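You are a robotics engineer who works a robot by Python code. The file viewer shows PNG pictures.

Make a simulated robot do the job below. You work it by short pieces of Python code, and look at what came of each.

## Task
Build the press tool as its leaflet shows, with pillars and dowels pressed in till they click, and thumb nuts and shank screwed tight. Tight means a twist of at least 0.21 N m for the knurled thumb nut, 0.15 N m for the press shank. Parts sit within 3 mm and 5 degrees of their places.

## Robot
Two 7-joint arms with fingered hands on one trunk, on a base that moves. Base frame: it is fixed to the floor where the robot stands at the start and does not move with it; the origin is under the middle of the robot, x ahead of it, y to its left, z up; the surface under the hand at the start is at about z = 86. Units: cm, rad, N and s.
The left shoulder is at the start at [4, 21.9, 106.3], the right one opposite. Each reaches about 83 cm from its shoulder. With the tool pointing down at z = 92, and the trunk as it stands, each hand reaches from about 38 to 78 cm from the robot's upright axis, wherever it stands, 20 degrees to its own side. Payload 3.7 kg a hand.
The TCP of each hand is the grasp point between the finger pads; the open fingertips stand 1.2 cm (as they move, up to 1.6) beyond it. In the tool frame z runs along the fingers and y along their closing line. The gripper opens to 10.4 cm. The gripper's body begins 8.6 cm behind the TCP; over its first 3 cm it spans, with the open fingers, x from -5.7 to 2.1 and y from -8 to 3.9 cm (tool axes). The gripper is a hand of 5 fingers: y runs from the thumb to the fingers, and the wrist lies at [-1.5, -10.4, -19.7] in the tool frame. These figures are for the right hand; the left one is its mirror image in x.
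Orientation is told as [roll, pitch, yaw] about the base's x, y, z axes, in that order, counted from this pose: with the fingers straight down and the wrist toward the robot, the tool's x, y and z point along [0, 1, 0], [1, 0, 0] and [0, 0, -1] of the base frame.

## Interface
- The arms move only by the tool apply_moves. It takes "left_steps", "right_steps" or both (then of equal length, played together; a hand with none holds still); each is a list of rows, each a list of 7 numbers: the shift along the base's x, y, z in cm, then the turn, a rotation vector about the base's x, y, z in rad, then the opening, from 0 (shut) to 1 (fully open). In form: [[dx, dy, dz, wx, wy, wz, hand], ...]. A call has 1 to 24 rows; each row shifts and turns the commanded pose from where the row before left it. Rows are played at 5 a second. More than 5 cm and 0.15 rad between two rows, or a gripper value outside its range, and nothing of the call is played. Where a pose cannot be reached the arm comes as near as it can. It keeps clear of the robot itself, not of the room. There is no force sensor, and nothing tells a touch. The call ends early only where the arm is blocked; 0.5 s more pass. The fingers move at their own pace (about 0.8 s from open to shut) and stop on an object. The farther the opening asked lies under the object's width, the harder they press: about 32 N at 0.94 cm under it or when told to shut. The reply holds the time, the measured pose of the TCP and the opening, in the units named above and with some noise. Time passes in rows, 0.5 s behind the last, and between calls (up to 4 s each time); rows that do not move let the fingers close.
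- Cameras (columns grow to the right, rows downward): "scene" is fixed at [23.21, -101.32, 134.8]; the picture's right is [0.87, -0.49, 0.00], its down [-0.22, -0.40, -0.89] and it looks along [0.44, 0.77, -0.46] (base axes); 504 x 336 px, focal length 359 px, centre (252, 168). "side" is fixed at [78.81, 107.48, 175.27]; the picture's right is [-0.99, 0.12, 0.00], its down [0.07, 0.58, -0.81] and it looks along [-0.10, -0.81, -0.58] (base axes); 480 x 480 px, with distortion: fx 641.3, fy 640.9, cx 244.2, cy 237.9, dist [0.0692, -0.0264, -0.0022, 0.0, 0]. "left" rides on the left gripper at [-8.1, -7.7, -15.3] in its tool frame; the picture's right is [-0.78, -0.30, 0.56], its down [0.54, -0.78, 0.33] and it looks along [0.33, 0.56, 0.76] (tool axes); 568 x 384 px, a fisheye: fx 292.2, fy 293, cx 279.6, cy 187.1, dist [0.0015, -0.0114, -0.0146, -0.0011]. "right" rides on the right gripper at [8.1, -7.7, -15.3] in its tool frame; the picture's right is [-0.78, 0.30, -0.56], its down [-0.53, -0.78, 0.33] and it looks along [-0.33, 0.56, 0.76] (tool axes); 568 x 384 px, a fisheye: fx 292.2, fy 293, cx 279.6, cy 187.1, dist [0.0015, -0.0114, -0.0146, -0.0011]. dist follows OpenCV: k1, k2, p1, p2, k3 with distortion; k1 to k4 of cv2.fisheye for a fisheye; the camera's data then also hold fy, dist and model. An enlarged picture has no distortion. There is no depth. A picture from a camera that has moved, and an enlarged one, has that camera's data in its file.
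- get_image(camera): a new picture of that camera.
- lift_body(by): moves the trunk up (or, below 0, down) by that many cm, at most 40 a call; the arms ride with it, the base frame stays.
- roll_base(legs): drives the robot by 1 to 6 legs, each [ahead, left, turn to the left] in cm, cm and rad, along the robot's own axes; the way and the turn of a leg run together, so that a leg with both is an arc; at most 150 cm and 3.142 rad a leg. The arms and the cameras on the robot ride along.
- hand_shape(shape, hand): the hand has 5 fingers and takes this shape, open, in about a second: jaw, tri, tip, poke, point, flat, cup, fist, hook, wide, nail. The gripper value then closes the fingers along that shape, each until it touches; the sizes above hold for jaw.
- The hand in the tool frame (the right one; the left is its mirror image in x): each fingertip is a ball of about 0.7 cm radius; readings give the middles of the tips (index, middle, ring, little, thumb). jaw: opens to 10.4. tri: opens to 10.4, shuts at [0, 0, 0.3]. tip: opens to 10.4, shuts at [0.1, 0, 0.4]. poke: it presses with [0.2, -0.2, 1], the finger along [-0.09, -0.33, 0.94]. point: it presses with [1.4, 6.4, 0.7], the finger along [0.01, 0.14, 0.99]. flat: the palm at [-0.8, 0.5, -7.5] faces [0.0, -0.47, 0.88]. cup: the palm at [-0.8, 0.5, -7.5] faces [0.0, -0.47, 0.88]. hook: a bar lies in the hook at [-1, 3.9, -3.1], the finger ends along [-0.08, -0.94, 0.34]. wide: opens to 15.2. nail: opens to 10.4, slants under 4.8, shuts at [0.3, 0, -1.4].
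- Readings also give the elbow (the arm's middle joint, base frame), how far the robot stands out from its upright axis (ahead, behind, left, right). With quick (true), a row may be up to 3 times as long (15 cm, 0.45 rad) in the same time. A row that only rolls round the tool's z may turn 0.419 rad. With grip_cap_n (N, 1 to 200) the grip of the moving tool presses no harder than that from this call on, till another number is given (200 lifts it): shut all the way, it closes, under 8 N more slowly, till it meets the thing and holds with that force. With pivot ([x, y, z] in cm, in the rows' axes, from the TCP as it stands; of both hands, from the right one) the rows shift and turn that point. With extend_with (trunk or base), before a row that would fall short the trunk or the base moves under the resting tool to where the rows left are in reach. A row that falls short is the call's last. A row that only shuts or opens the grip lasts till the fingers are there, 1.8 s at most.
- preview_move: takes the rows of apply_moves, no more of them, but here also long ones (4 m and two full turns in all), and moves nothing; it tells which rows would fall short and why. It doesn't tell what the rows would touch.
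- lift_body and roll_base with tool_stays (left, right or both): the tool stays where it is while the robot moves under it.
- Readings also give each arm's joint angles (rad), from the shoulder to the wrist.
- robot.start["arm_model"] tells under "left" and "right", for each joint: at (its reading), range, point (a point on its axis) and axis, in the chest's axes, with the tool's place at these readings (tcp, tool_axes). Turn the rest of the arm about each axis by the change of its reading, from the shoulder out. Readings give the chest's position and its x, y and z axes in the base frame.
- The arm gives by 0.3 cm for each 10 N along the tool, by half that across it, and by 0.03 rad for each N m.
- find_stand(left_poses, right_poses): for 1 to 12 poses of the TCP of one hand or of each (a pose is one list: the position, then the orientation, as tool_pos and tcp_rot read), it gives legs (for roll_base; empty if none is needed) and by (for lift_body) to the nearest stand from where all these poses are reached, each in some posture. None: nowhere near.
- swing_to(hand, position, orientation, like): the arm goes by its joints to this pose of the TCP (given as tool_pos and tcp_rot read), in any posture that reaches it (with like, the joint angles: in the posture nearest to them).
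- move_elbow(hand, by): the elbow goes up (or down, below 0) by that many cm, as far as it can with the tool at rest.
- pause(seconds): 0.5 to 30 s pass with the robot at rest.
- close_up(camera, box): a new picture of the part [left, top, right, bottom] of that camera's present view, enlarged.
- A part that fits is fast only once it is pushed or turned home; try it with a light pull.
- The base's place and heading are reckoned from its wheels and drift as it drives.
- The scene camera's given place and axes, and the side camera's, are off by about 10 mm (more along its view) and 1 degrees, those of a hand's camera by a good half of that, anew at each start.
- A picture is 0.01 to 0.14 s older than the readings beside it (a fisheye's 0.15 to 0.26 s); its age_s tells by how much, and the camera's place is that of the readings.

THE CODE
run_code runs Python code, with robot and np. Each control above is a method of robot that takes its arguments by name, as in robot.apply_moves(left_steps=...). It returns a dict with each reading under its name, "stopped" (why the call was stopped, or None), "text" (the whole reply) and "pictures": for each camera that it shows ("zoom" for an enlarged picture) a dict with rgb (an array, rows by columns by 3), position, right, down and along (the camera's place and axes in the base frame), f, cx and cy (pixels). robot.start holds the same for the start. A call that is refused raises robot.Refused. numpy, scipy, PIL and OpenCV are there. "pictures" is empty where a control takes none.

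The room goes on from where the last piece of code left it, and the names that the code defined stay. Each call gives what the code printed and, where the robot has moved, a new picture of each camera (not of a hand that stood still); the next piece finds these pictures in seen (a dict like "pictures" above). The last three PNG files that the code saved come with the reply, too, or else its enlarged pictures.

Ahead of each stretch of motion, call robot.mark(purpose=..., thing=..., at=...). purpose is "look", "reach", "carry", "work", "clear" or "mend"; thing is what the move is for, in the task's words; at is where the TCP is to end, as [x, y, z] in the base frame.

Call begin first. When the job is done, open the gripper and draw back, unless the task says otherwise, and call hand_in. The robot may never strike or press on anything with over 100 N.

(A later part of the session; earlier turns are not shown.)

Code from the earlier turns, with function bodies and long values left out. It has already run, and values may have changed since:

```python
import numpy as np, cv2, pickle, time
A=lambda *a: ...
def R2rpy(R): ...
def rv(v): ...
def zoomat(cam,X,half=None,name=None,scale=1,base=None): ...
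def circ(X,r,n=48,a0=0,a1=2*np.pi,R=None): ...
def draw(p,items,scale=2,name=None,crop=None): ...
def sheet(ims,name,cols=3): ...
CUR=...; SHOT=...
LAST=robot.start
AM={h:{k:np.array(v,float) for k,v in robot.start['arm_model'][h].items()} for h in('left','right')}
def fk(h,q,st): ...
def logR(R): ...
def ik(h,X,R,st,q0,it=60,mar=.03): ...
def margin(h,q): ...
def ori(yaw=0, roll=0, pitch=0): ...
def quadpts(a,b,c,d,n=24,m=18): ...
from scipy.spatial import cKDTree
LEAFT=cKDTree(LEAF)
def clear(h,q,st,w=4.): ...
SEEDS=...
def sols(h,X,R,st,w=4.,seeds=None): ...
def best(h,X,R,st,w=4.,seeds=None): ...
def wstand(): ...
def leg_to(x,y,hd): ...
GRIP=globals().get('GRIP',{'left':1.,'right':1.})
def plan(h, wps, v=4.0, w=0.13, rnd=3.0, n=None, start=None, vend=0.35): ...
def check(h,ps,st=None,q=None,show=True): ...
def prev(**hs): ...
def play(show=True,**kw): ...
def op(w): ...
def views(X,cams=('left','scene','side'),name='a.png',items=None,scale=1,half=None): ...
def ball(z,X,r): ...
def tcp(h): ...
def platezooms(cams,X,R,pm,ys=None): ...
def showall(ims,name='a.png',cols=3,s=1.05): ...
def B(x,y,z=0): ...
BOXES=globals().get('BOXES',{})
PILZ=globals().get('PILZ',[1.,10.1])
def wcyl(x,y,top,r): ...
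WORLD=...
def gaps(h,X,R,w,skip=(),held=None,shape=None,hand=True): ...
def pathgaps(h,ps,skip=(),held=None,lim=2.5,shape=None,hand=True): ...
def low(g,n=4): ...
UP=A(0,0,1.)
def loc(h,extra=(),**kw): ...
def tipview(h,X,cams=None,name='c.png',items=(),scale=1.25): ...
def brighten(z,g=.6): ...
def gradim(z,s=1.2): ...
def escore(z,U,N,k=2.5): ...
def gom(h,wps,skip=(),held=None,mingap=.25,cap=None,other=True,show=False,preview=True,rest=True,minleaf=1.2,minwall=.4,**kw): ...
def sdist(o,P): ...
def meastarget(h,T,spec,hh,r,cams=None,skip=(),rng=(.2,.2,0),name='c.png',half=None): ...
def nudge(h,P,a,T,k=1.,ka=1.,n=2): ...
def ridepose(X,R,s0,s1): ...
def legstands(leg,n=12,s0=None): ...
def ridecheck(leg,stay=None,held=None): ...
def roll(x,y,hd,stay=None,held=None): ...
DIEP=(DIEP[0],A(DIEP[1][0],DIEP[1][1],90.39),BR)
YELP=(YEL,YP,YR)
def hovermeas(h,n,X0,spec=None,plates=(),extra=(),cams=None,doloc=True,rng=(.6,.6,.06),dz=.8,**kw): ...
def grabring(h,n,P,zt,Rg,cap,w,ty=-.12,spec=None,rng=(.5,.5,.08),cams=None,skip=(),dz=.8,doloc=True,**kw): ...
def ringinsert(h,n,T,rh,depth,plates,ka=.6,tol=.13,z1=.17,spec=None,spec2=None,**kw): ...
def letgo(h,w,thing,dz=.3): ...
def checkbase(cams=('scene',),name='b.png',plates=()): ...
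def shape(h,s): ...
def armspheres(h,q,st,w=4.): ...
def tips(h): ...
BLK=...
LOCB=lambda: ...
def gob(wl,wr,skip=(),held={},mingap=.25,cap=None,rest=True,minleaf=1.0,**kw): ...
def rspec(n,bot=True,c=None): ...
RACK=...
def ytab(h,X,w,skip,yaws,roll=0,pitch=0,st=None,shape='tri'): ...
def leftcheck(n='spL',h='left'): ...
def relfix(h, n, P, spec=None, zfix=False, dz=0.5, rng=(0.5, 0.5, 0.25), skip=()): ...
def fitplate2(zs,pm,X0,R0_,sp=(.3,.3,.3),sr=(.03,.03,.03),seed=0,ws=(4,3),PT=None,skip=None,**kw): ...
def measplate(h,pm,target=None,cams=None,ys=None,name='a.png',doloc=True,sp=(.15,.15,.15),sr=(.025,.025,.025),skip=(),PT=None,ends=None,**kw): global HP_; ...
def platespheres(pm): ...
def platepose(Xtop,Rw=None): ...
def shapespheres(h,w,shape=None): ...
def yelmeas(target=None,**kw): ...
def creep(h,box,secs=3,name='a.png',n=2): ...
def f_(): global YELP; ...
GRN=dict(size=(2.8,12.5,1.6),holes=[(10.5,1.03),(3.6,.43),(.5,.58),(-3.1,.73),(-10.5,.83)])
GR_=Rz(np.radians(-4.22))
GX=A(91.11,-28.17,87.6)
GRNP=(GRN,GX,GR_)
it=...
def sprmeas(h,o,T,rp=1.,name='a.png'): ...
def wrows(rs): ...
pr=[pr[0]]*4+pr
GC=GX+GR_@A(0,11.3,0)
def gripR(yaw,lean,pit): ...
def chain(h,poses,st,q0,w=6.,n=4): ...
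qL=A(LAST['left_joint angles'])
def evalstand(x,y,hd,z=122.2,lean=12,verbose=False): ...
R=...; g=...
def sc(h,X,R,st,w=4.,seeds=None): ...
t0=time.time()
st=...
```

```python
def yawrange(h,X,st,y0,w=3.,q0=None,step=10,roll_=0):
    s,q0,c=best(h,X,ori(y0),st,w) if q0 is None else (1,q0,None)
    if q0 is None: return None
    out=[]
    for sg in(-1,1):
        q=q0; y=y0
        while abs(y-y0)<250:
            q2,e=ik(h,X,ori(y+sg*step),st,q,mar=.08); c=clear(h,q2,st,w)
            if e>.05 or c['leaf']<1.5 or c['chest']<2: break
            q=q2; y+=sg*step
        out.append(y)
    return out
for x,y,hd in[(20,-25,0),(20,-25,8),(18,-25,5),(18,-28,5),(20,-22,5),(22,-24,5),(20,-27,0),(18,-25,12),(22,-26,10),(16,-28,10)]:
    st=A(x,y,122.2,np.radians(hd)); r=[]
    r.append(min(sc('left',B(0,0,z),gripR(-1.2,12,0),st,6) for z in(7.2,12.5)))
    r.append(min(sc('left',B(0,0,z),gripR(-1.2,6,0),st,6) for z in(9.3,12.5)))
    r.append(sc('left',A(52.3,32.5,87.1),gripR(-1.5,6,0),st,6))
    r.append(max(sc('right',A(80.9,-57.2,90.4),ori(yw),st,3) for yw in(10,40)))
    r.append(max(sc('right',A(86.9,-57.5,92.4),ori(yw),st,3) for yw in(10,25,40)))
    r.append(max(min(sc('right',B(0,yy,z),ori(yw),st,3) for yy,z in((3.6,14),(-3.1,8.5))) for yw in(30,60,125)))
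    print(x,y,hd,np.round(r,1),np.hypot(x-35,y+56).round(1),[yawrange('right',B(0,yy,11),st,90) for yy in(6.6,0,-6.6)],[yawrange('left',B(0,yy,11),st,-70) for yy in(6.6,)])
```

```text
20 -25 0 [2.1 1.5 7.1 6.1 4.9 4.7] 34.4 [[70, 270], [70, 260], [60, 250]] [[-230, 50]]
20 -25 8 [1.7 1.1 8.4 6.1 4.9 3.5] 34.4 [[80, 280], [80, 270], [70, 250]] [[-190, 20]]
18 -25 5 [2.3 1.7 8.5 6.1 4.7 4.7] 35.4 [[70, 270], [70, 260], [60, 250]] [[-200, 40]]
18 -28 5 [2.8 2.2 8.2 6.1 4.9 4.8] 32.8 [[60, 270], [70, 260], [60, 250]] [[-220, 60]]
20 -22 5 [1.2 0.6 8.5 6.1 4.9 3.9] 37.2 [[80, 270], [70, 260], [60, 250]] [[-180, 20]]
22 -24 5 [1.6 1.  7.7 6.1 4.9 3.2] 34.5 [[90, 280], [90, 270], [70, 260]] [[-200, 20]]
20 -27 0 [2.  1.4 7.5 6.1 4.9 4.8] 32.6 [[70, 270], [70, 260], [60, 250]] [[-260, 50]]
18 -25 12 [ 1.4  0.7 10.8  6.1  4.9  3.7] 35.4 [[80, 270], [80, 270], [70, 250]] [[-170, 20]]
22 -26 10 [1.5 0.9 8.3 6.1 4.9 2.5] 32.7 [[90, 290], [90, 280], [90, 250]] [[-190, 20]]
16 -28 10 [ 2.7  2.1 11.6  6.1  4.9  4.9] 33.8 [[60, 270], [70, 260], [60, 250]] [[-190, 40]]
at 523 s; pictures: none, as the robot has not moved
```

```python
def elbows(h,X,R,st,q0,n=14):
    q,e=ik(h,X,R,st,q0); out=[]
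    if e>.05: return out
    for sg in(1,-1):
        qq=q.copy(); pv=None
        for i in range(n):
            x,r,P,Ax=fk(h,qq,st); J=np.vstack([np.cross(Ax,x-P).T,20*Ax.T]); v=np.linalg.svd(J)[2][-1]
            v=v*(sg*np.sign(v[2]) if pv is None else np.sign(v@pv)); pv=v; qq,e=ik(h,X,R,st,qq+.15*v)
            if e>.05 or margin(h,qq).min()<.06: break
            out.append(qq.copy())
    out.append(q); return sorted(out,key=lambda q:fk(h,q,st)[2][3][2])
dl=lambda S:(LEAFT.query(S[:,:3])[0]-S[:,3]).min()
GC2=GC+A(0,.6,0)
for x,y,hd in[(30.5,-1,-30),(30.5,5,-30),(30.5,10,-30),(32,0,-15),(32,6,-15),(33,0,-5),(33,-6,-5),(32,-6,-15),(28,8,-42),(28,14,-42)]:
    st=A(x,y,122.2,np.radians(hd)); R=gripR(-5,12,1); X=GC2+A(0,0,-.4); Q=elbows('left',X,R,st,A(1.35,.7,-1.75,1.44,.73,-.98,1.72)); o=[]
    for q in Q[::3]:
        H,F,U=armspheres('left',q,st,6.5); ez=fk('left',q,st)[2][3][2]
        if 100<ez<122: o.append('%.0f:%.1f/%.1f'%(ez,dl(H),dl(F)))
    pk=[sc('left',A(91.9,-17.7,88.),ori(yw,18,0),st,0,seeds=[A(1.26,.55,-1.45,.7,2.1,-1,-.8)]) for yw in(-80,-60,-45)]
    print(x,y,hd,' '.join(o),np.round(pk,1))
```

```text
30.5 -1 -30 104:1.6/1.1 108:1.6/1.1 113:1.7/1.0 117:1.8/0.8 [ 0.9 -2.  -2.2]
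30.5 5 -30 101:1.6/0.6 104:1.6/1.0 108:1.6/1.1 112:1.7/1.0 117:1.7/0.8 121:1.8/0.1 [ 0.9 -2.  -2.3]
30.5 10 -30 101:1.6/-0.5 102:1.6/0.3 105:1.6/0.8 108:1.6/0.9 112:1.7/0.9 116:1.7/0.7 120:1.8/-0.0 [ 0.9 -2.  -2.7]
32 0 -15 101:1.6/-0.4 103:1.6/0.4 107:1.6/0.7 112:1.6/0.7 116:1.7/0.3 121:1.7/-0.5 [ 0.9 -2.  -2.9]
32 6 -15 103:1.6/-1.2 104:1.6/-0.4 106:1.6/0.1 109:1.6/0.3 113:1.6/0.3 117:1.7/-0.2 120:1.7/-0.9 [ 0.9 -2.  -3.3]
33 0 -5 102:1.7/-1.5 104:1.6/-0.7 107:1.6/-0.2 110:1.6/-0.0 114:1.6/-0.2 118:1.7/-0.8 122:1.7/-1.6 [ 0.9 -2.  -3.5]
33 -6 -5 100:1.6/-1.0 103:1.6/-0.3 107:1.6/0.1 112:1.6/0.1 116:1.7/-0.3 121:1.7/-1.1 [ 0.9 -2.  -3.2]
32 -6 -15 103:1.6/0.5 107:1.6/0.7 112:1.6/0.7 117:1.7/0.3 122:1.8/-0.6 [ 0.9 -2.  -2.6]
28 8 -42 101:1.6/1.0 105:1.6/1.2 109:1.7/1.2 113:1.7/1.1 117:1.8/0.9 122:1.8/0.2 [ 0.9 -2.  -2.2]
28 14 -42 101:1.6/-0.1 103:1.6/0.7 106:1.6/0.9 109:1.6/1.0 113:1.7/0.9 117:1.7/0.7 120:1.8/0.0 [ 0.9 -2.  -2.7]
at 523 s; pictures: none, as the robot has not moved
```

```python
SG=A(30.3,2,122.2,np.radians(-30)); STL=GX+GR_@A(0,6.6,0)
for yaw in(-90,-80,-70,-60):
  o=[]
  for ro,pi in((0,0),(6,0),(12,0),(6,-10),(12,-10)):
    R=ori(yaw,ro,pi); X=STL+A(0,0,1.9); q,e=ik('left',X,R,SG,A(1.26,.55,-1.45,.9,2.1,-1,-.8)); H,F,U=armspheres('left',q,SG,2.5); c=clear('left',q,SG,2.5)
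    o.append('(%d,%d) H%.1f F%.1f w%.1f m%.2f'%(ro,pi,dl(H),dl(F),c['wall'],margin('left',q).min()))
  print(yaw,' | '.join(o))
print(q,fk('left',q,SG)[2][3])
```

```text
-90 (0,0) H4.6 F4.1 w0.2 m0.68 | (6,0) H3.0 F3.8 w2.1 m0.77 | (12,0) H1.4 F3.1 w2.6 m0.81 | (6,-10) H3.8 F6.3 w2.1 m0.87 | (12,-10) H2.5 F5.3 w2.6 m0.91
-80 (0,0) H3.3 F3.9 w1.1 m0.77 | (6,0) H1.5 F3.0 w1.8 m0.80 | (12,0) H-0.1 F1.9 w2.3 m0.73 | (6,-10) H1.5 F4.8 w1.9 m0.88 | (12,-10) H-0.1 F3.5 w2.5 m0.74
-70 (0,0) H2.3 F3.2 w0.9 m0.79 | (6,0) H0.6 F2.0 w1.6 m0.69 | (12,0) H-0.9 F0.4 w2.1 m0.61 | (6,-10) H-0.4 F3.0 w1.9 m0.66 | (12,-10) H-1.9 F1.7 w2.4 m0.69
-60 (0,0) H1.6 F2.1 w0.9 m0.66 | (6,0) H0.1 F0.6 w1.5 m0.59 | (12,0) H-1.4 F-0.8 w2.0 m0.57 | (6,-10) H-1.4 F1.3 w2.0 m0.66 | (12,-10) H-2.1 F0.1 w2.5 m0.74
[ 1.413  0.468 -1.828  1.319  0.725 -0.618  0.817] [ 75.901  15.705 117.132]
at 523 s; pictures: none, as the robot has not moved
```

```python
X,R=tcp('right')
play(right=wrows([[0,.12,-.2,0,0,0,0]]),show=False,rest=False)
X=X+A(0,.12,-.2)
robot.mark(purpose='clear',thing='right red spring',at=[56,-63,105])
ps=[(X,R,0.),(X+A(0,0,.05),R,op(3.7)),(X+A(0,0,.1),R,op(3.8))]
GRIP['right']=op(3.8)
p2=plan('right',[(X+A(.1,0,1.5),None,op(4.2),1.),(X+A(.2,0,7.5),None,op(4.3)),(A(53,-56,104.5),ori(88),op(4.)),(A(57,-63,105),ori(72),op(3.2))],start=(ps[-1][0],R),rnd=3)
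GRIP['right']=0.
pr=ps+p2[1:]; check('right',pr); g=pathgaps('right',pr[2:]); assert min(v[0] for v in g.values())>.1 and prev(right=pr)
play(right=pr,show=False)
leg=leg_to(30,2,np.radians(-30)); print(leg,np.round([(s[0],s[1],np.degrees(s[3])) for s in legstands(leg,6)],1)); print(ridecheck(leg))
BOXES['sprR']=(B(0,-10.5,6),np.eye(3),(1.5,1.5,6)); PILZ[:]=[6.3,10.1]
it=[('loop',circ(B(0,y,z),1.65)) for y in(10.5,-10.5) for z in(0,6)]
views(B(0,-10.5,3),('scene','right'),items=it,half=60)
```

```text
right 11 rows {'leaf': (13.08, 0), 'wall': (34.48, 11), 'chest': (15.14, 6), 'armz': (108.0, 0), '-err': (-0.02, 3), 'jm': (0.21, 6)} q [ 0.853  1.727 -0.849  2.003  2.248 -1.224 -1.138] elb [ 26.258 -78.216 125.52 ]
gaps right {'sprR': (0.1, 0), 'DR': (0.53, 0), 'PR': (0.62, 0), 'yellow': (0.76, 0), 'sp2': (1.82, 0)}
Traceback (most recent call last):
  File "code229", line 9, in <module>
    pr=ps+p2[1:]; check('right',pr); g=pathgaps('right',pr[2:]); assert min(v[0] for v in g.values())>.1 and prev(right=pr)
                                                                        ^^^^^^^^^^^^^^^^^^^^^^^^^^^^^^^^^^^^^^^^^^^^^^^^^^^
AssertionError
at 524 s; pictures: scene, side
```

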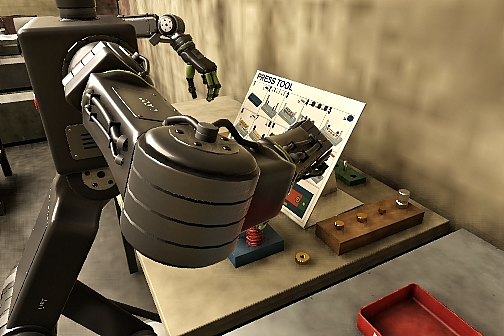

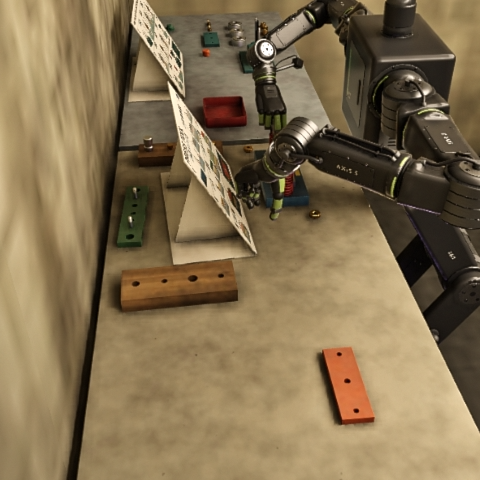

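```python
assert prev(right=pr)
play(right=pr,show=False)
leg=leg_to(30,2,np.radians(-30)); print(leg,np.round([(s[0],s[1],np.degrees(s[3])) for s in legstands(leg,6)],1)); print(ridecheck(leg))
BOXES['sprR']=(B(0,-10.5,6),np.eye(3),(1.5,1.5,6)); PILZ[:]=[6.3,10.1]
loc('right',plates=[DIEP,YELP],extra=[BLK],name=None)
it=[('loop',circ(B(0,y,z),1.65)) for y in(10.5,-10.5) for z in(0,6)]
Z=views(B(0,-10.5,3),('scene','right'),items=it,half=60)
```

```text
preview: ['every row is in reach']
[-6.448345746388008, 26.37583312822839, -0.44374951416461184] [[ 28.3 -24.9  -4.6]
 [ 27.8 -20.4  -8.8]
 [ 27.6 -15.9 -13.1]
 [ 27.7 -11.3 -17.3]
 [ 28.1  -6.8 -21.5]
 [ 28.9  -2.4 -25.8]
 [ 30.    2.  -30. ]]
left ends [ 72.03   10.464 104.708] {'jm': 1.99, 'err': 5.0, 'leaf': 8.55, 'aleaf': 8.71, 'rack': 14.45}
right ends [ 39.424 -44.795 104.739] {'err': 5.0, 'PR': 5.01, 'jm': 5.06, 'sprR': 9.03, 'yellow': 11.79}
True
located right d [-0.017  0.135  0.014] [ 0.003 -0.    -0.001] good 432/488 tcp [ 56.918 -62.96  104.753]
at 528 s; pictures: scene, right, side, a.png
```

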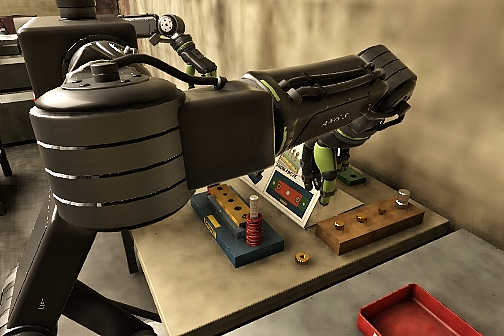

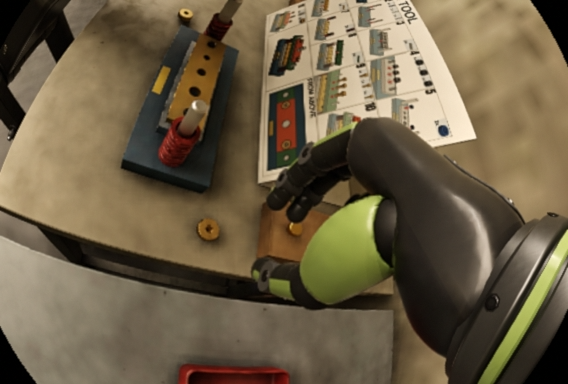

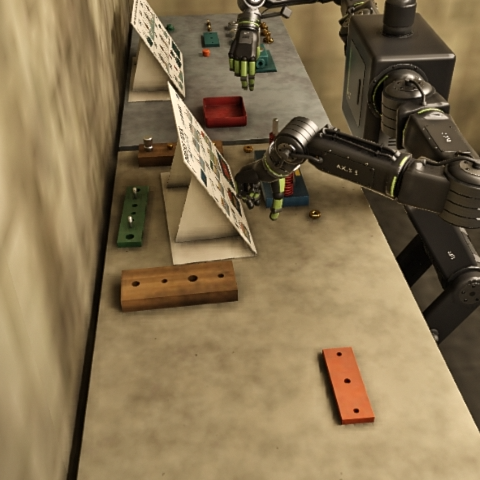

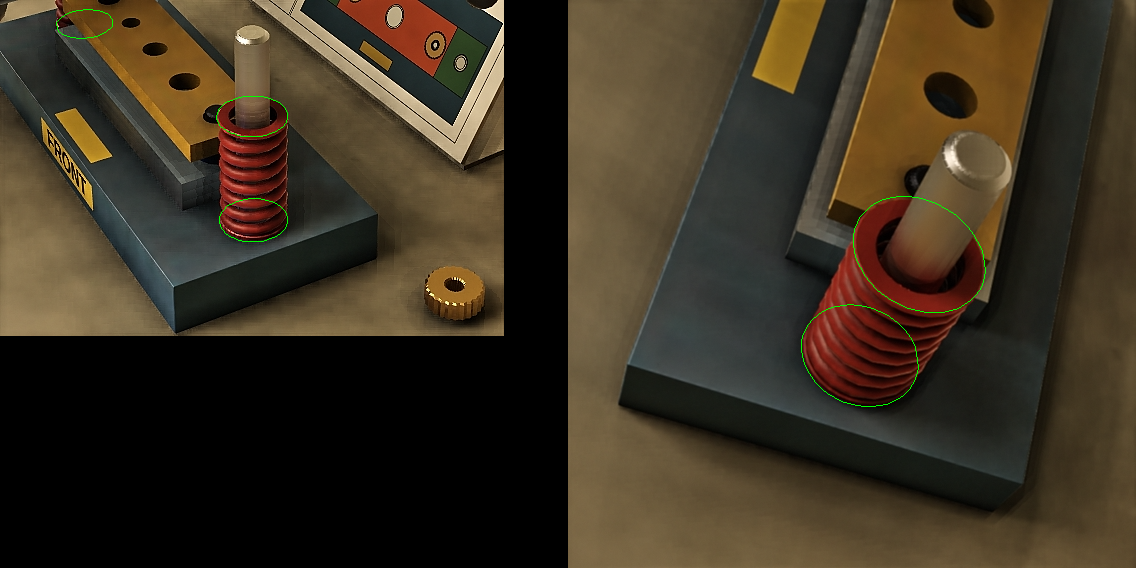

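```python
robot.mark(purpose='reach',thing='green punch holder plate',at=[91.6,-21.6,89.5])
roll(30,2,-30)
loc('right',plates=[DIEP,YELP],wide=True)
print(wstand(),np.degrees(wstand()[3]),tcp('left')[0],np.degrees(R2rpy(tcp('left')[1])))
```

```text
leg [-6.448 26.376 -0.444]
left ends [ 72.03   10.464 104.708] {'jm': 1.99, 'err': 5.0, 'leaf': 8.55, 'aleaf': 8.71, 'rack': 14.45}
right ends [ 39.467 -44.665 104.753] {'PR': 4.98, 'err': 5.0, 'jm': 5.06, 'sprR': 9.04, 'yellow': 11.79}
t 530.1 stopped None chest [30.37, 2.58, 122.28]
  left [72.68, 11.22, 104.74] [-0.004, -0.003, -1.442] w 4.3 q [1.471, 1.677, -1.384, 2.314, 1.84, -1.009, -0.332] elb [59.32, 47.54, 122.78]
  right [39.89, -44.28, 105.06] [-0.005, -0.002, 0.817] w 3.14 q [0.915, 1.719, -0.897, 2.009, 2.236, -1.232, -1.127] elb [5.36, -45.1, 125.22]
stand [ 30.072   2.175 122.18   -0.521] -29.877028254264637
wide [0.716 0.01  0.2   0.2  ]
located right d [-0.007 -0.011 -0.057] [0.001 0.001 0.006] good 235/253 tcp [ 39.408 -44.459 104.922]
 stand [-0.401 -0.4   -0.002]
[ 30.009   2.104 122.18   -0.526] -30.129747270305838 [ 72.235  10.443 104.859] [ -0.137  -0.133 -82.77 ]
at 531 s; pictures: scene, right, left, side, b.png
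```

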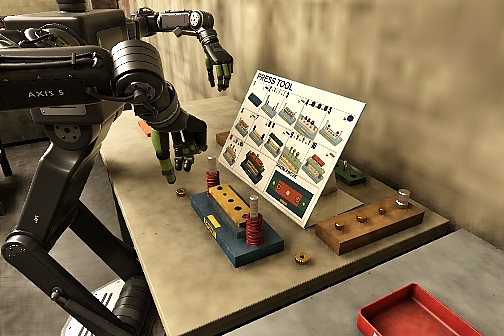

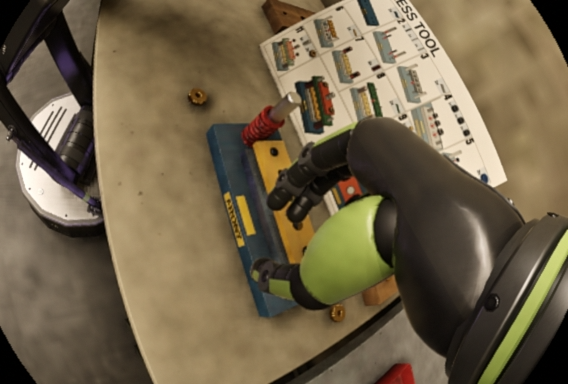

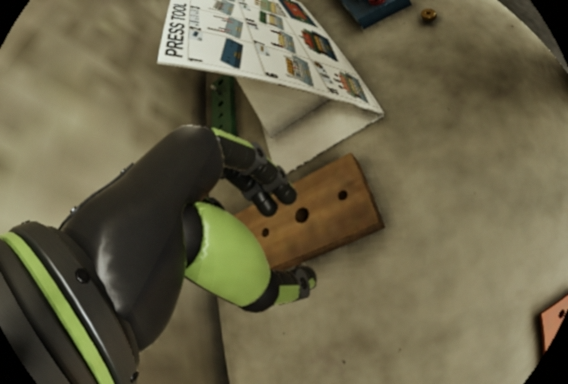

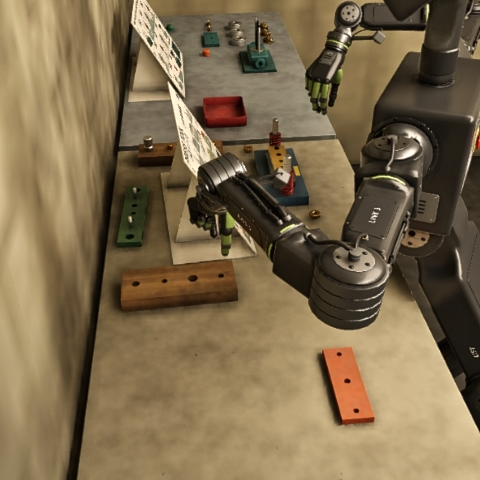

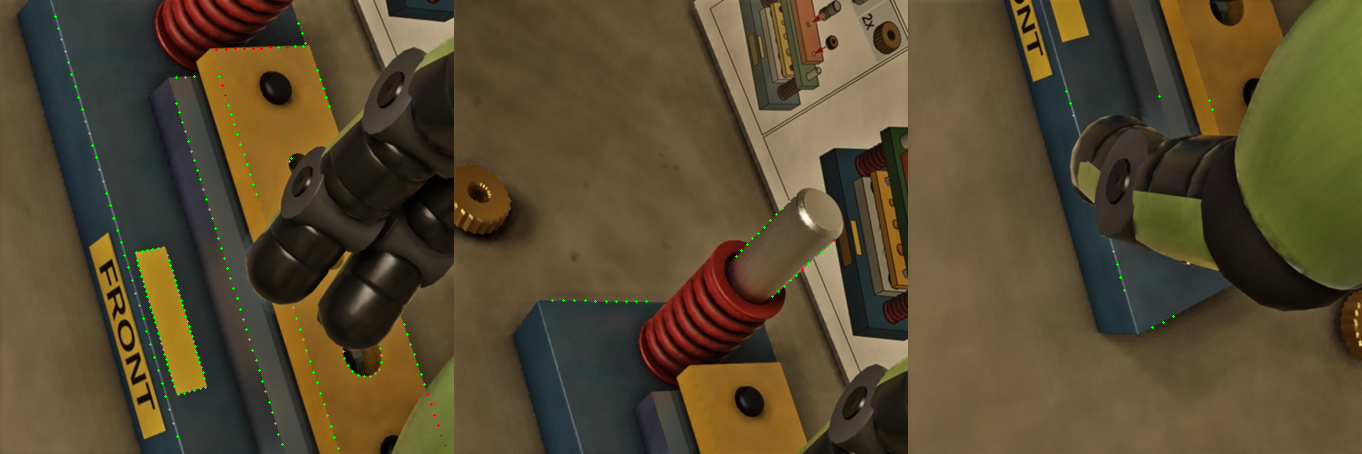

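```python
LKL=dict(base=False,extra=[RACK],circles=['rk1','rk2','rk3'])
loc('left',**{**LKL,'base':True})
TLc=A(77.6,-7.3,112.6); BLc=A(62.8,-8.1,86.7)
it=[('x',A([TLc,BLc]),(255,0,0)),('line',np.linspace(TLc,BLc,20),(0,255,0))]
ZZ={(c,i):zoomat(c,X) for i,X in enumerate((TLc,BLc)) for c in('left','scene','side')}
sheet([draw(z,it,1) for z in ZZ.values() if z],'a.png',3)
```

```text
located left d [0.245 0.131 0.081] [ 0.003  0.01  -0.009] good 148/177 tcp [ 72.48   10.574 104.94 ]
at 531 s; pictures: b.png, a.png
```

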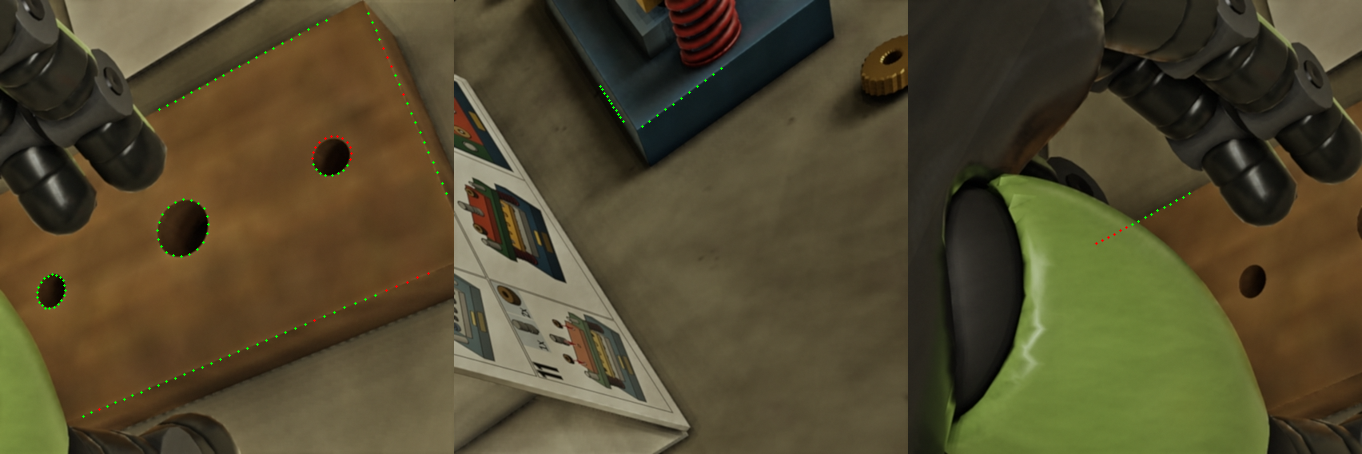

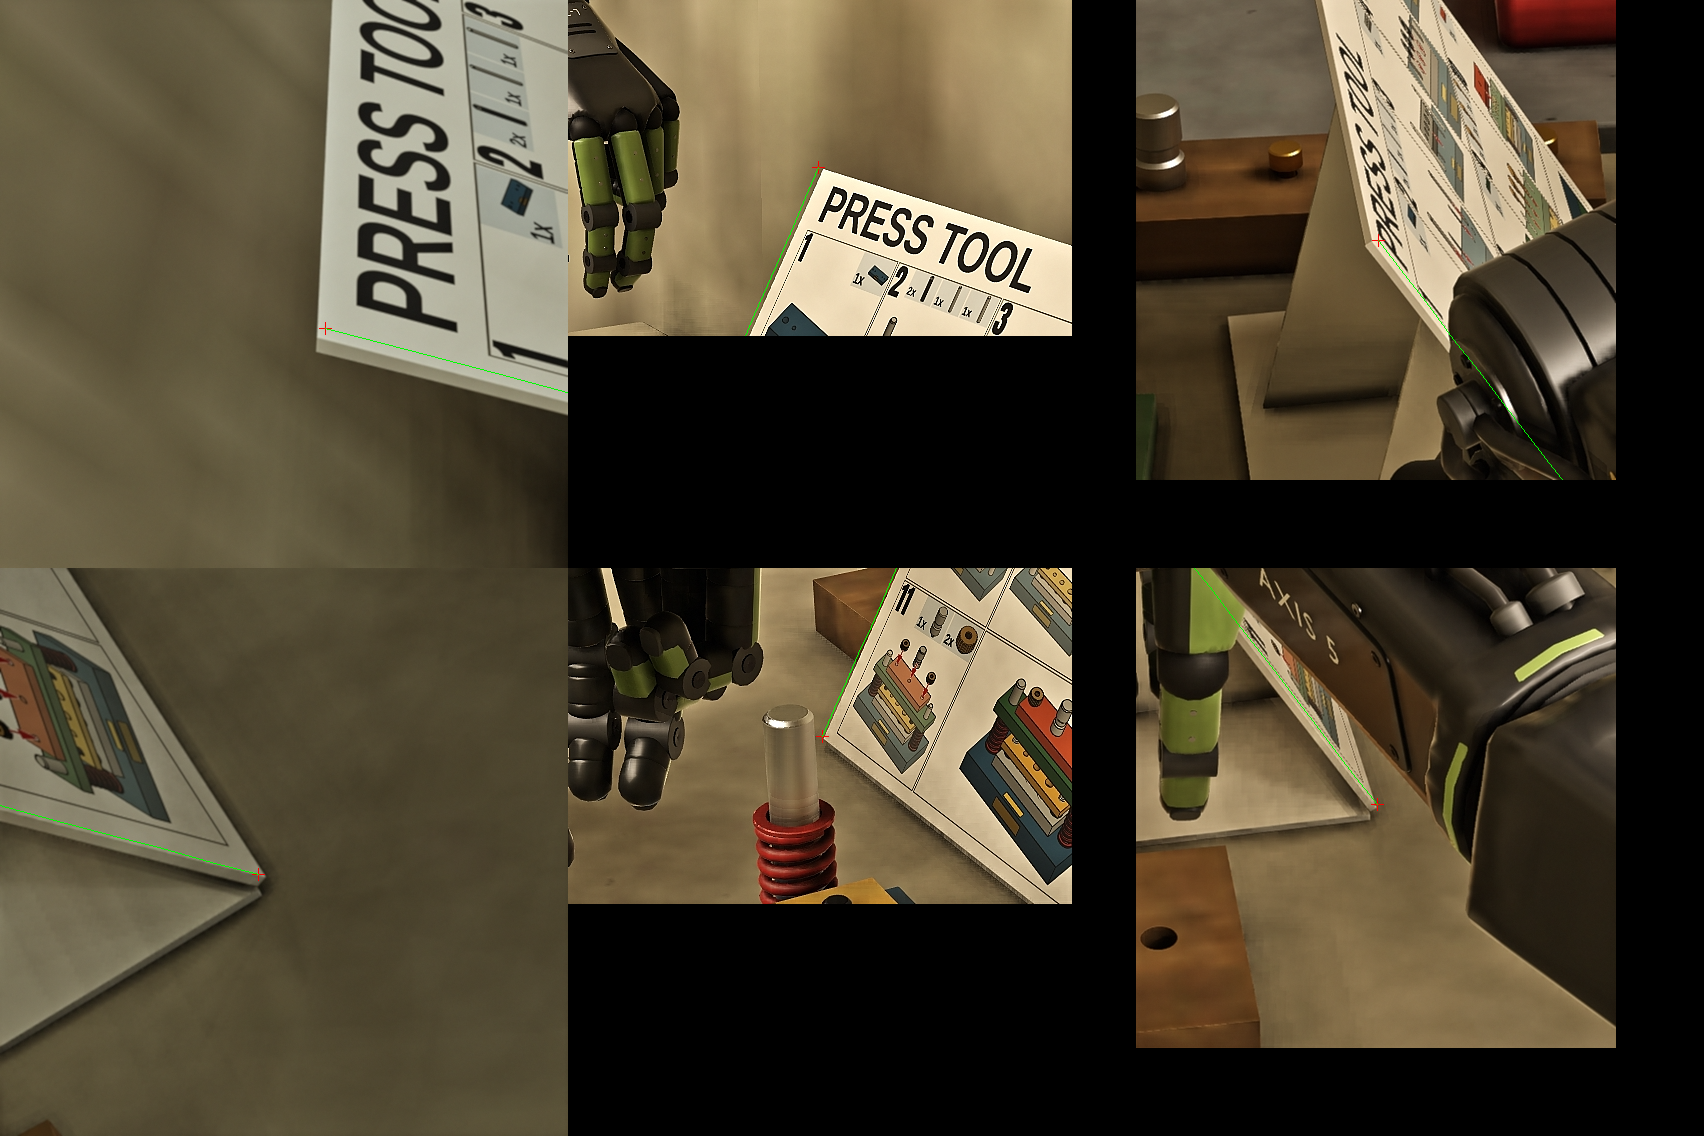

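```python
F0=quadpts((77.7,-7.2,112.55),(79.6,-48.8,112.6),(64.9,-49.5,86.7),(62.8,-8.1,86.7),100,75)
LEAF=np.vstack([F0,F0+A(.38,.02,-.22),quadpts((75.5,-15.6,108),(76.7,-40.6,108),(82.2,-40.4,86.6),(81,-15.5,86.6),50,45)]); LEAFT=cKDTree(LEAF)
q=A(LAST['left_joint angles']); st=wstand(); x,R,P,Ax=fk('left',q,st); print(x,tcp('left')[0]); print(P,Ax)
H,F,U=armspheres('left',q,st,4.3)
ims=[]
for c,half in(('side',95),('scene',70)):
    z=zoomat(c,(P[5]*2+P[3])/3 if c=='side' else P[5],half); it=[('loop',ball(z,s[:3],s[3]),(0,255,0)) for s in np.vstack([H[-6:],F[::2]])]+[('line',A([P[5]-4*Ax[5],P[5]+4*Ax[5]]),(255,0,0)),('line',A([P[3],P[5],P[6]]),(255,255,0))]
    ims.append(draw(z,it,900/max(z['rgb'].shape)))
sheet(ims,'a.png',2)
```

```text
[ 72.368  10.695 104.841] [ 72.48   10.574 104.94 ]
[[ 41.027  13.318 122.22 ]
 [ 44.471  19.251 122.21 ]
 [ 48.354  27.934 122.286]
 [ 59.235  47.392 122.654]
 [ 64.751  39.589 123.35 ]
 [ 72.577  21.323 124.521]
 [ 72.989  18.018 120.138]] [[-0.502 -0.865  0.002]
 [ 0.086 -0.048  0.995]
 [-0.408 -0.913 -0.009]
 [ 0.084 -0.028 -0.996]
 [-0.393  0.917 -0.059]
 [-0.905 -0.375  0.199]
 [-0.074  0.6    0.796]]
at 531 s; pictures: a.png
```

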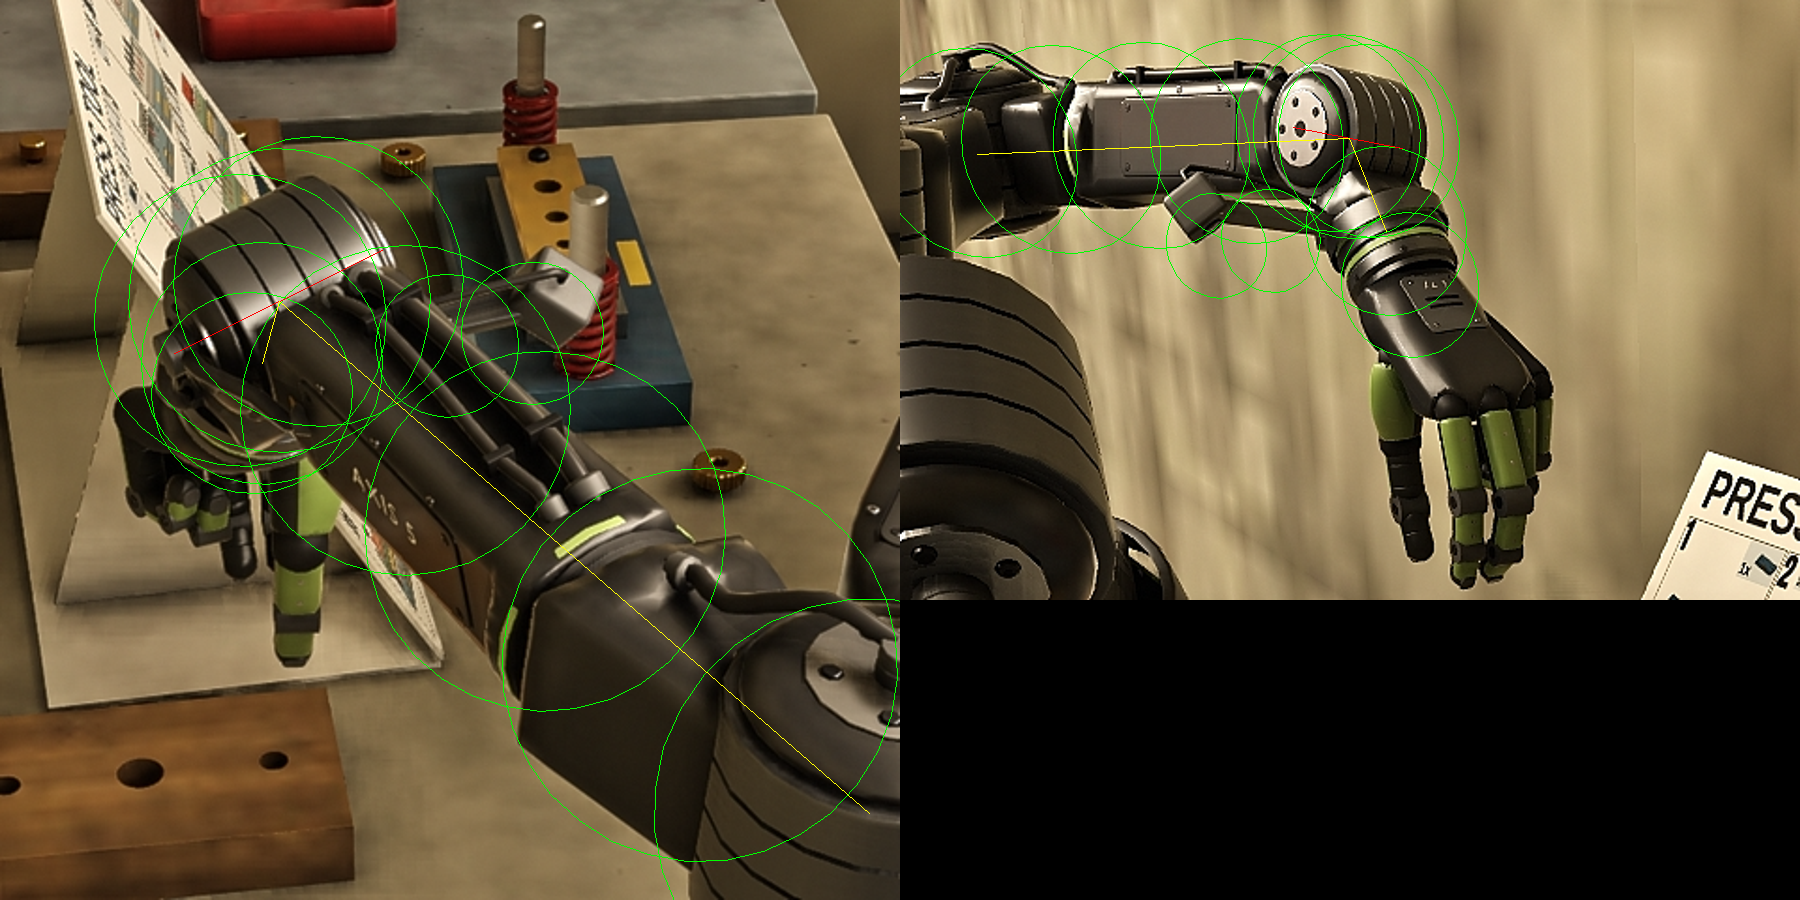

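```python
WORLD['studL']=wcyl(*STL[:2],90.6,.4); WORLD['studR']=wcyl(*(GX+GR_@A(0,-6.6,0))[:2],90.6,.4)
Rs_=ori(-90,5,-5); Xh=STL+A(0,0,4.5)
gom('left',[(A(87,3,100),ori(-88,4,-3),op(3.2)),(A(91,-10,96),Rs_,op(2.6)),(Xh+A(0,1.5,1),Rs_,None,2.),(Xh,Rs_,None,1.)],rnd=5)
loc('left',base=False,plates=[GRNP],extra=[RACK,(STL,[('sil',.3,2.7,.4)])])
tipview('left',STL+2*UP,cams=('left','side'),items=[('loop',circ(STL+3*UP,.33),(255,0,0))])
```

```text
left 17 rows {'leaf': (2.91, 12), 'wall': (1.81, 17), 'chest': (11.0, 17), 'armz': (105.89, 17), '-err': (-0.01, 0), 'jm': (0.21, 0)} q [ 1.323  0.429 -1.471  0.946  1.789 -0.787 -0.741] elb [ 75.103  14.602 115.127]
gaps left {'studL': (1.17, 17), 'wall': (1.99, 17)}
arm-arm (32.2, 0)
preview: ['every row is in reach']
at [ 91.398 -21.775  91.828] want [ 91.596 -21.588  92.1  ] q [1.318, 0.456, -1.463, 0.997, 1.752, -0.771, -0.702] w 2.71
located left d [0.17  0.216 0.049] [-0.     0.004  0.001] good 219/260 tcp [ 91.569 -21.559  91.877]
at 536 s; pictures: scene, left, side, b.png, c.png
```

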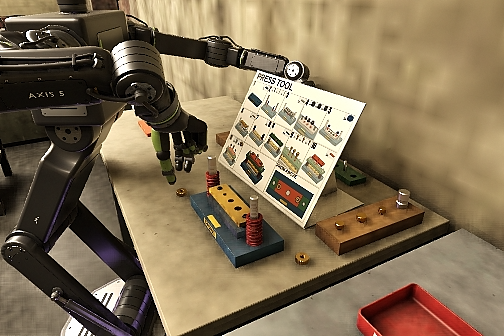

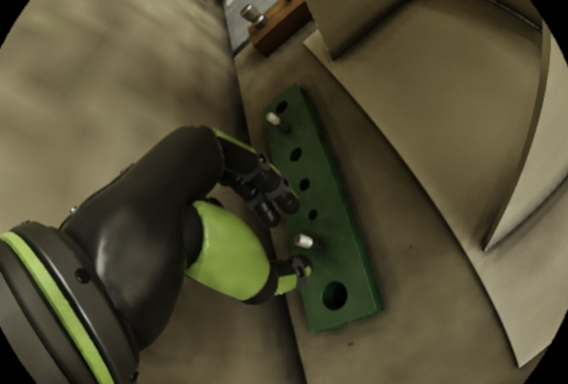

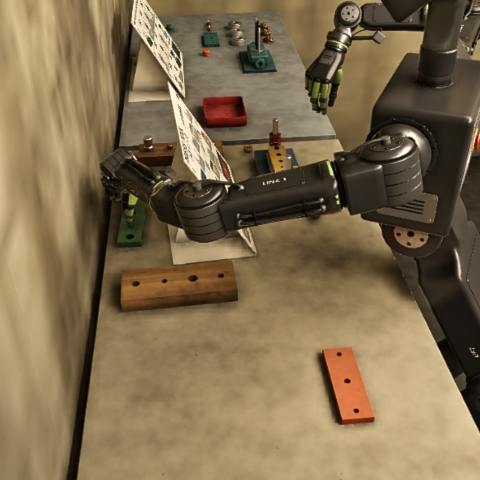

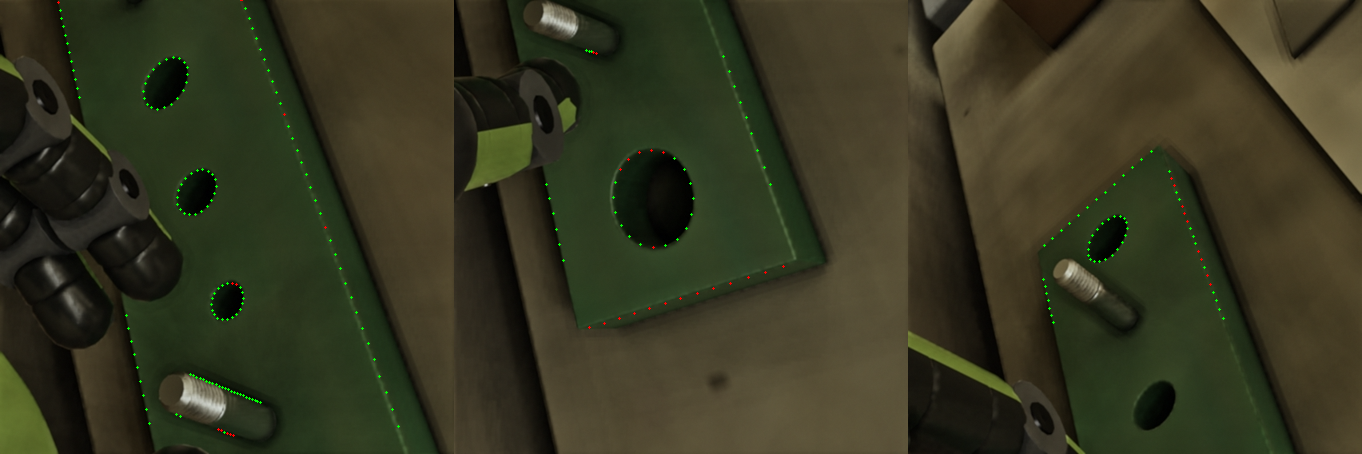

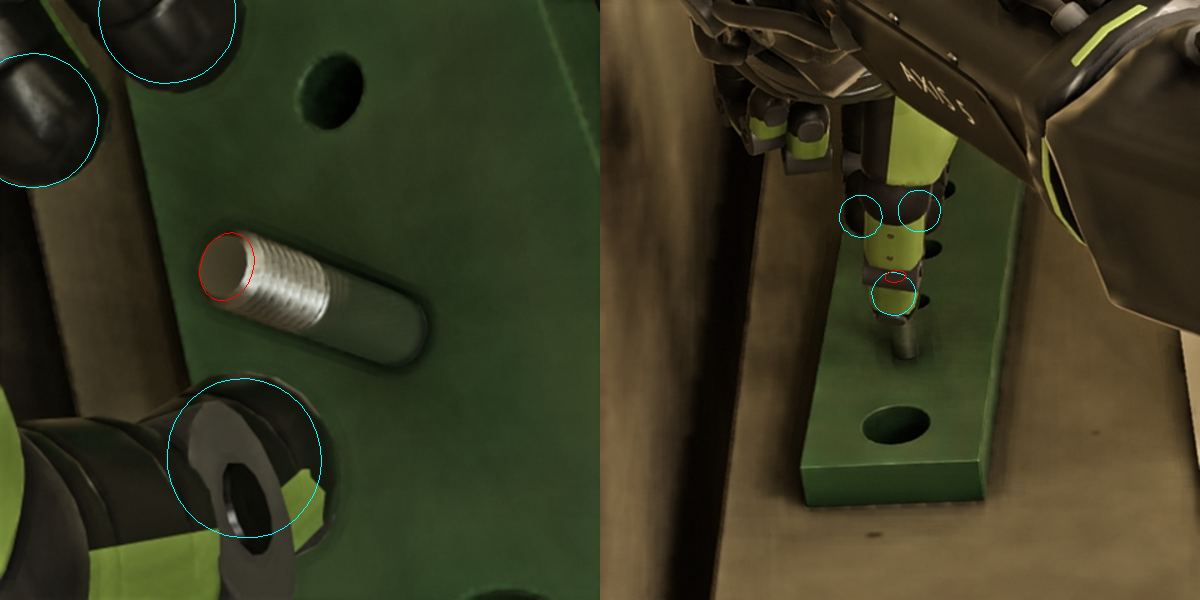

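```python
GRN['size']=(2.77,12.53,1.6)
Xg=STL+A(0,0,1.45)-Rs_@A(0,-.25,.36); ps=plan('left',[(Xg,Rs_,op(2.4),1.)],rnd=0); pathgaps('left',ps,lim=1.5); sh=SHOT[CUR['left']].copy()
play(left=ps+[(ps[-1][0],ps[-1][1],0.)],grip_cap_n=10,show=False,hold=1); SHOT[CUR['left']]=sh; print(LAST['left_grip_width'],LAST['left_fingertips'])
loc('left',base=False,plates=[GRNP],extra=[RACK])
tipview('left',STL+1.5*UP,cams=('left','side'),items=[('loop',circ(STL+3*UP,.33),(255,0,0))])
```

```text
gaps left {'studL': (0.55, 3), 'green': (0.69, 3)}
0.05 [[-0.74, -0.15, 0.16], [1.04, 0.14, 0.19], [2.55, -0.64, -6.38], [3.72, -0.62, -6.9], [0.02, -0.6, 0.22]]
located left d [ 0.273  0.094 -0.377] [-0.011 -0.013  0.006] good 143/191 tcp [ 91.762 -21.604  88.958]
at 539 s; pictures: scene, left, side, b.png, c.png
```

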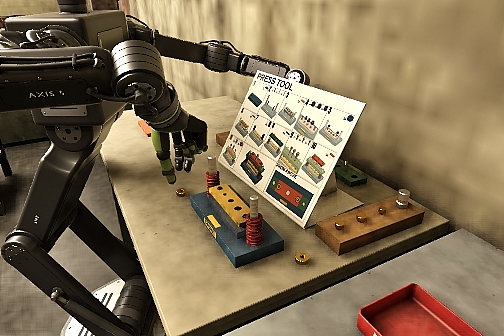

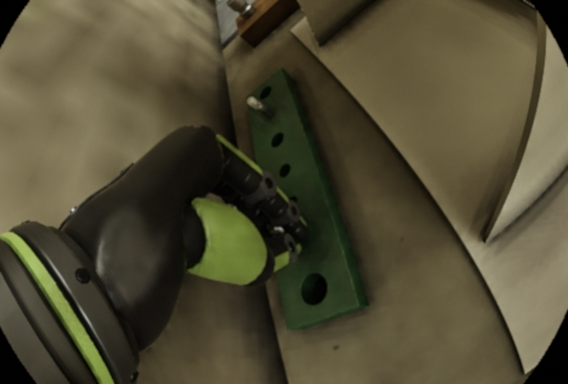

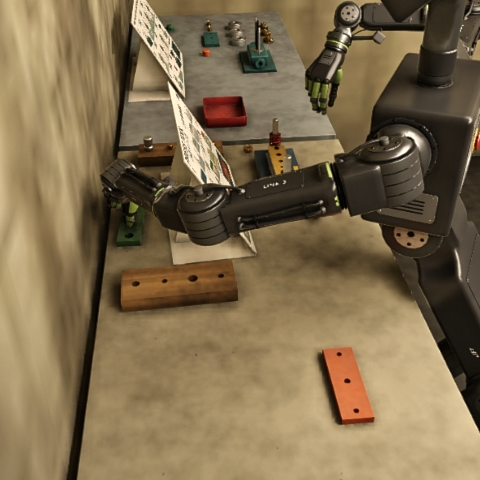

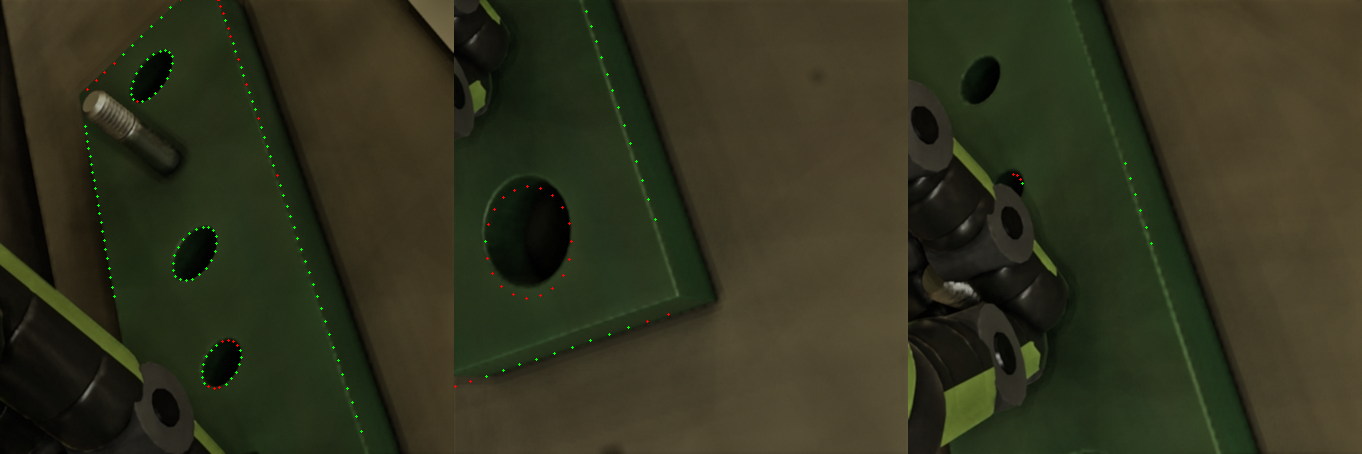

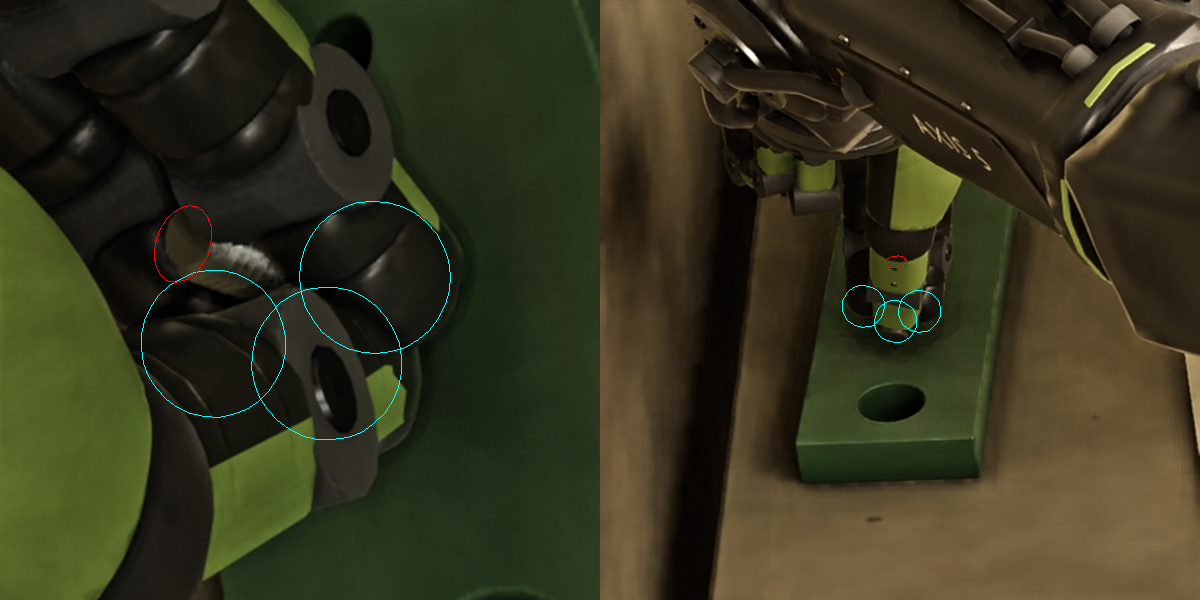

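```python
def grnmeas(X0,R0_,cams=('side',),ys=None,sp=(.4,.5,.01),name='a.png',sr=(.001,.001,.03)):
    zs=platezooms(cams,X0,R0_,GRN,ys or {'side':[9],'scene':[-8],'left':[8,-3]})
    Xp,Rp,ims=fitplate2(zs,GRN,X0,R0_,sp=sp,sr=sr); showall(ims,name,cols=3); print('green',Xp,np.degrees(logR(Rp))); return Xp,Rp
Xp,Rp=grnmeas(GX,GR_,('side','scene'))
SHOT[CUR['left']]=sh.copy(); X,R=tcp('left'); print(X,((Xp+Rp@A(0,6.6,1.45))-X)@R)
```

```text
fit [ 0.066 -0.422 -0.046  0.    -0.001 -0.013] ['side 119/125', 'scene 163/289']
green [ 91.176 -28.592  87.554] [ 0.026 -0.032 -4.939]
[ 91.66  -21.483  89.383] [0.044 0.501 0.426]
at 539 s; pictures: a.png
```

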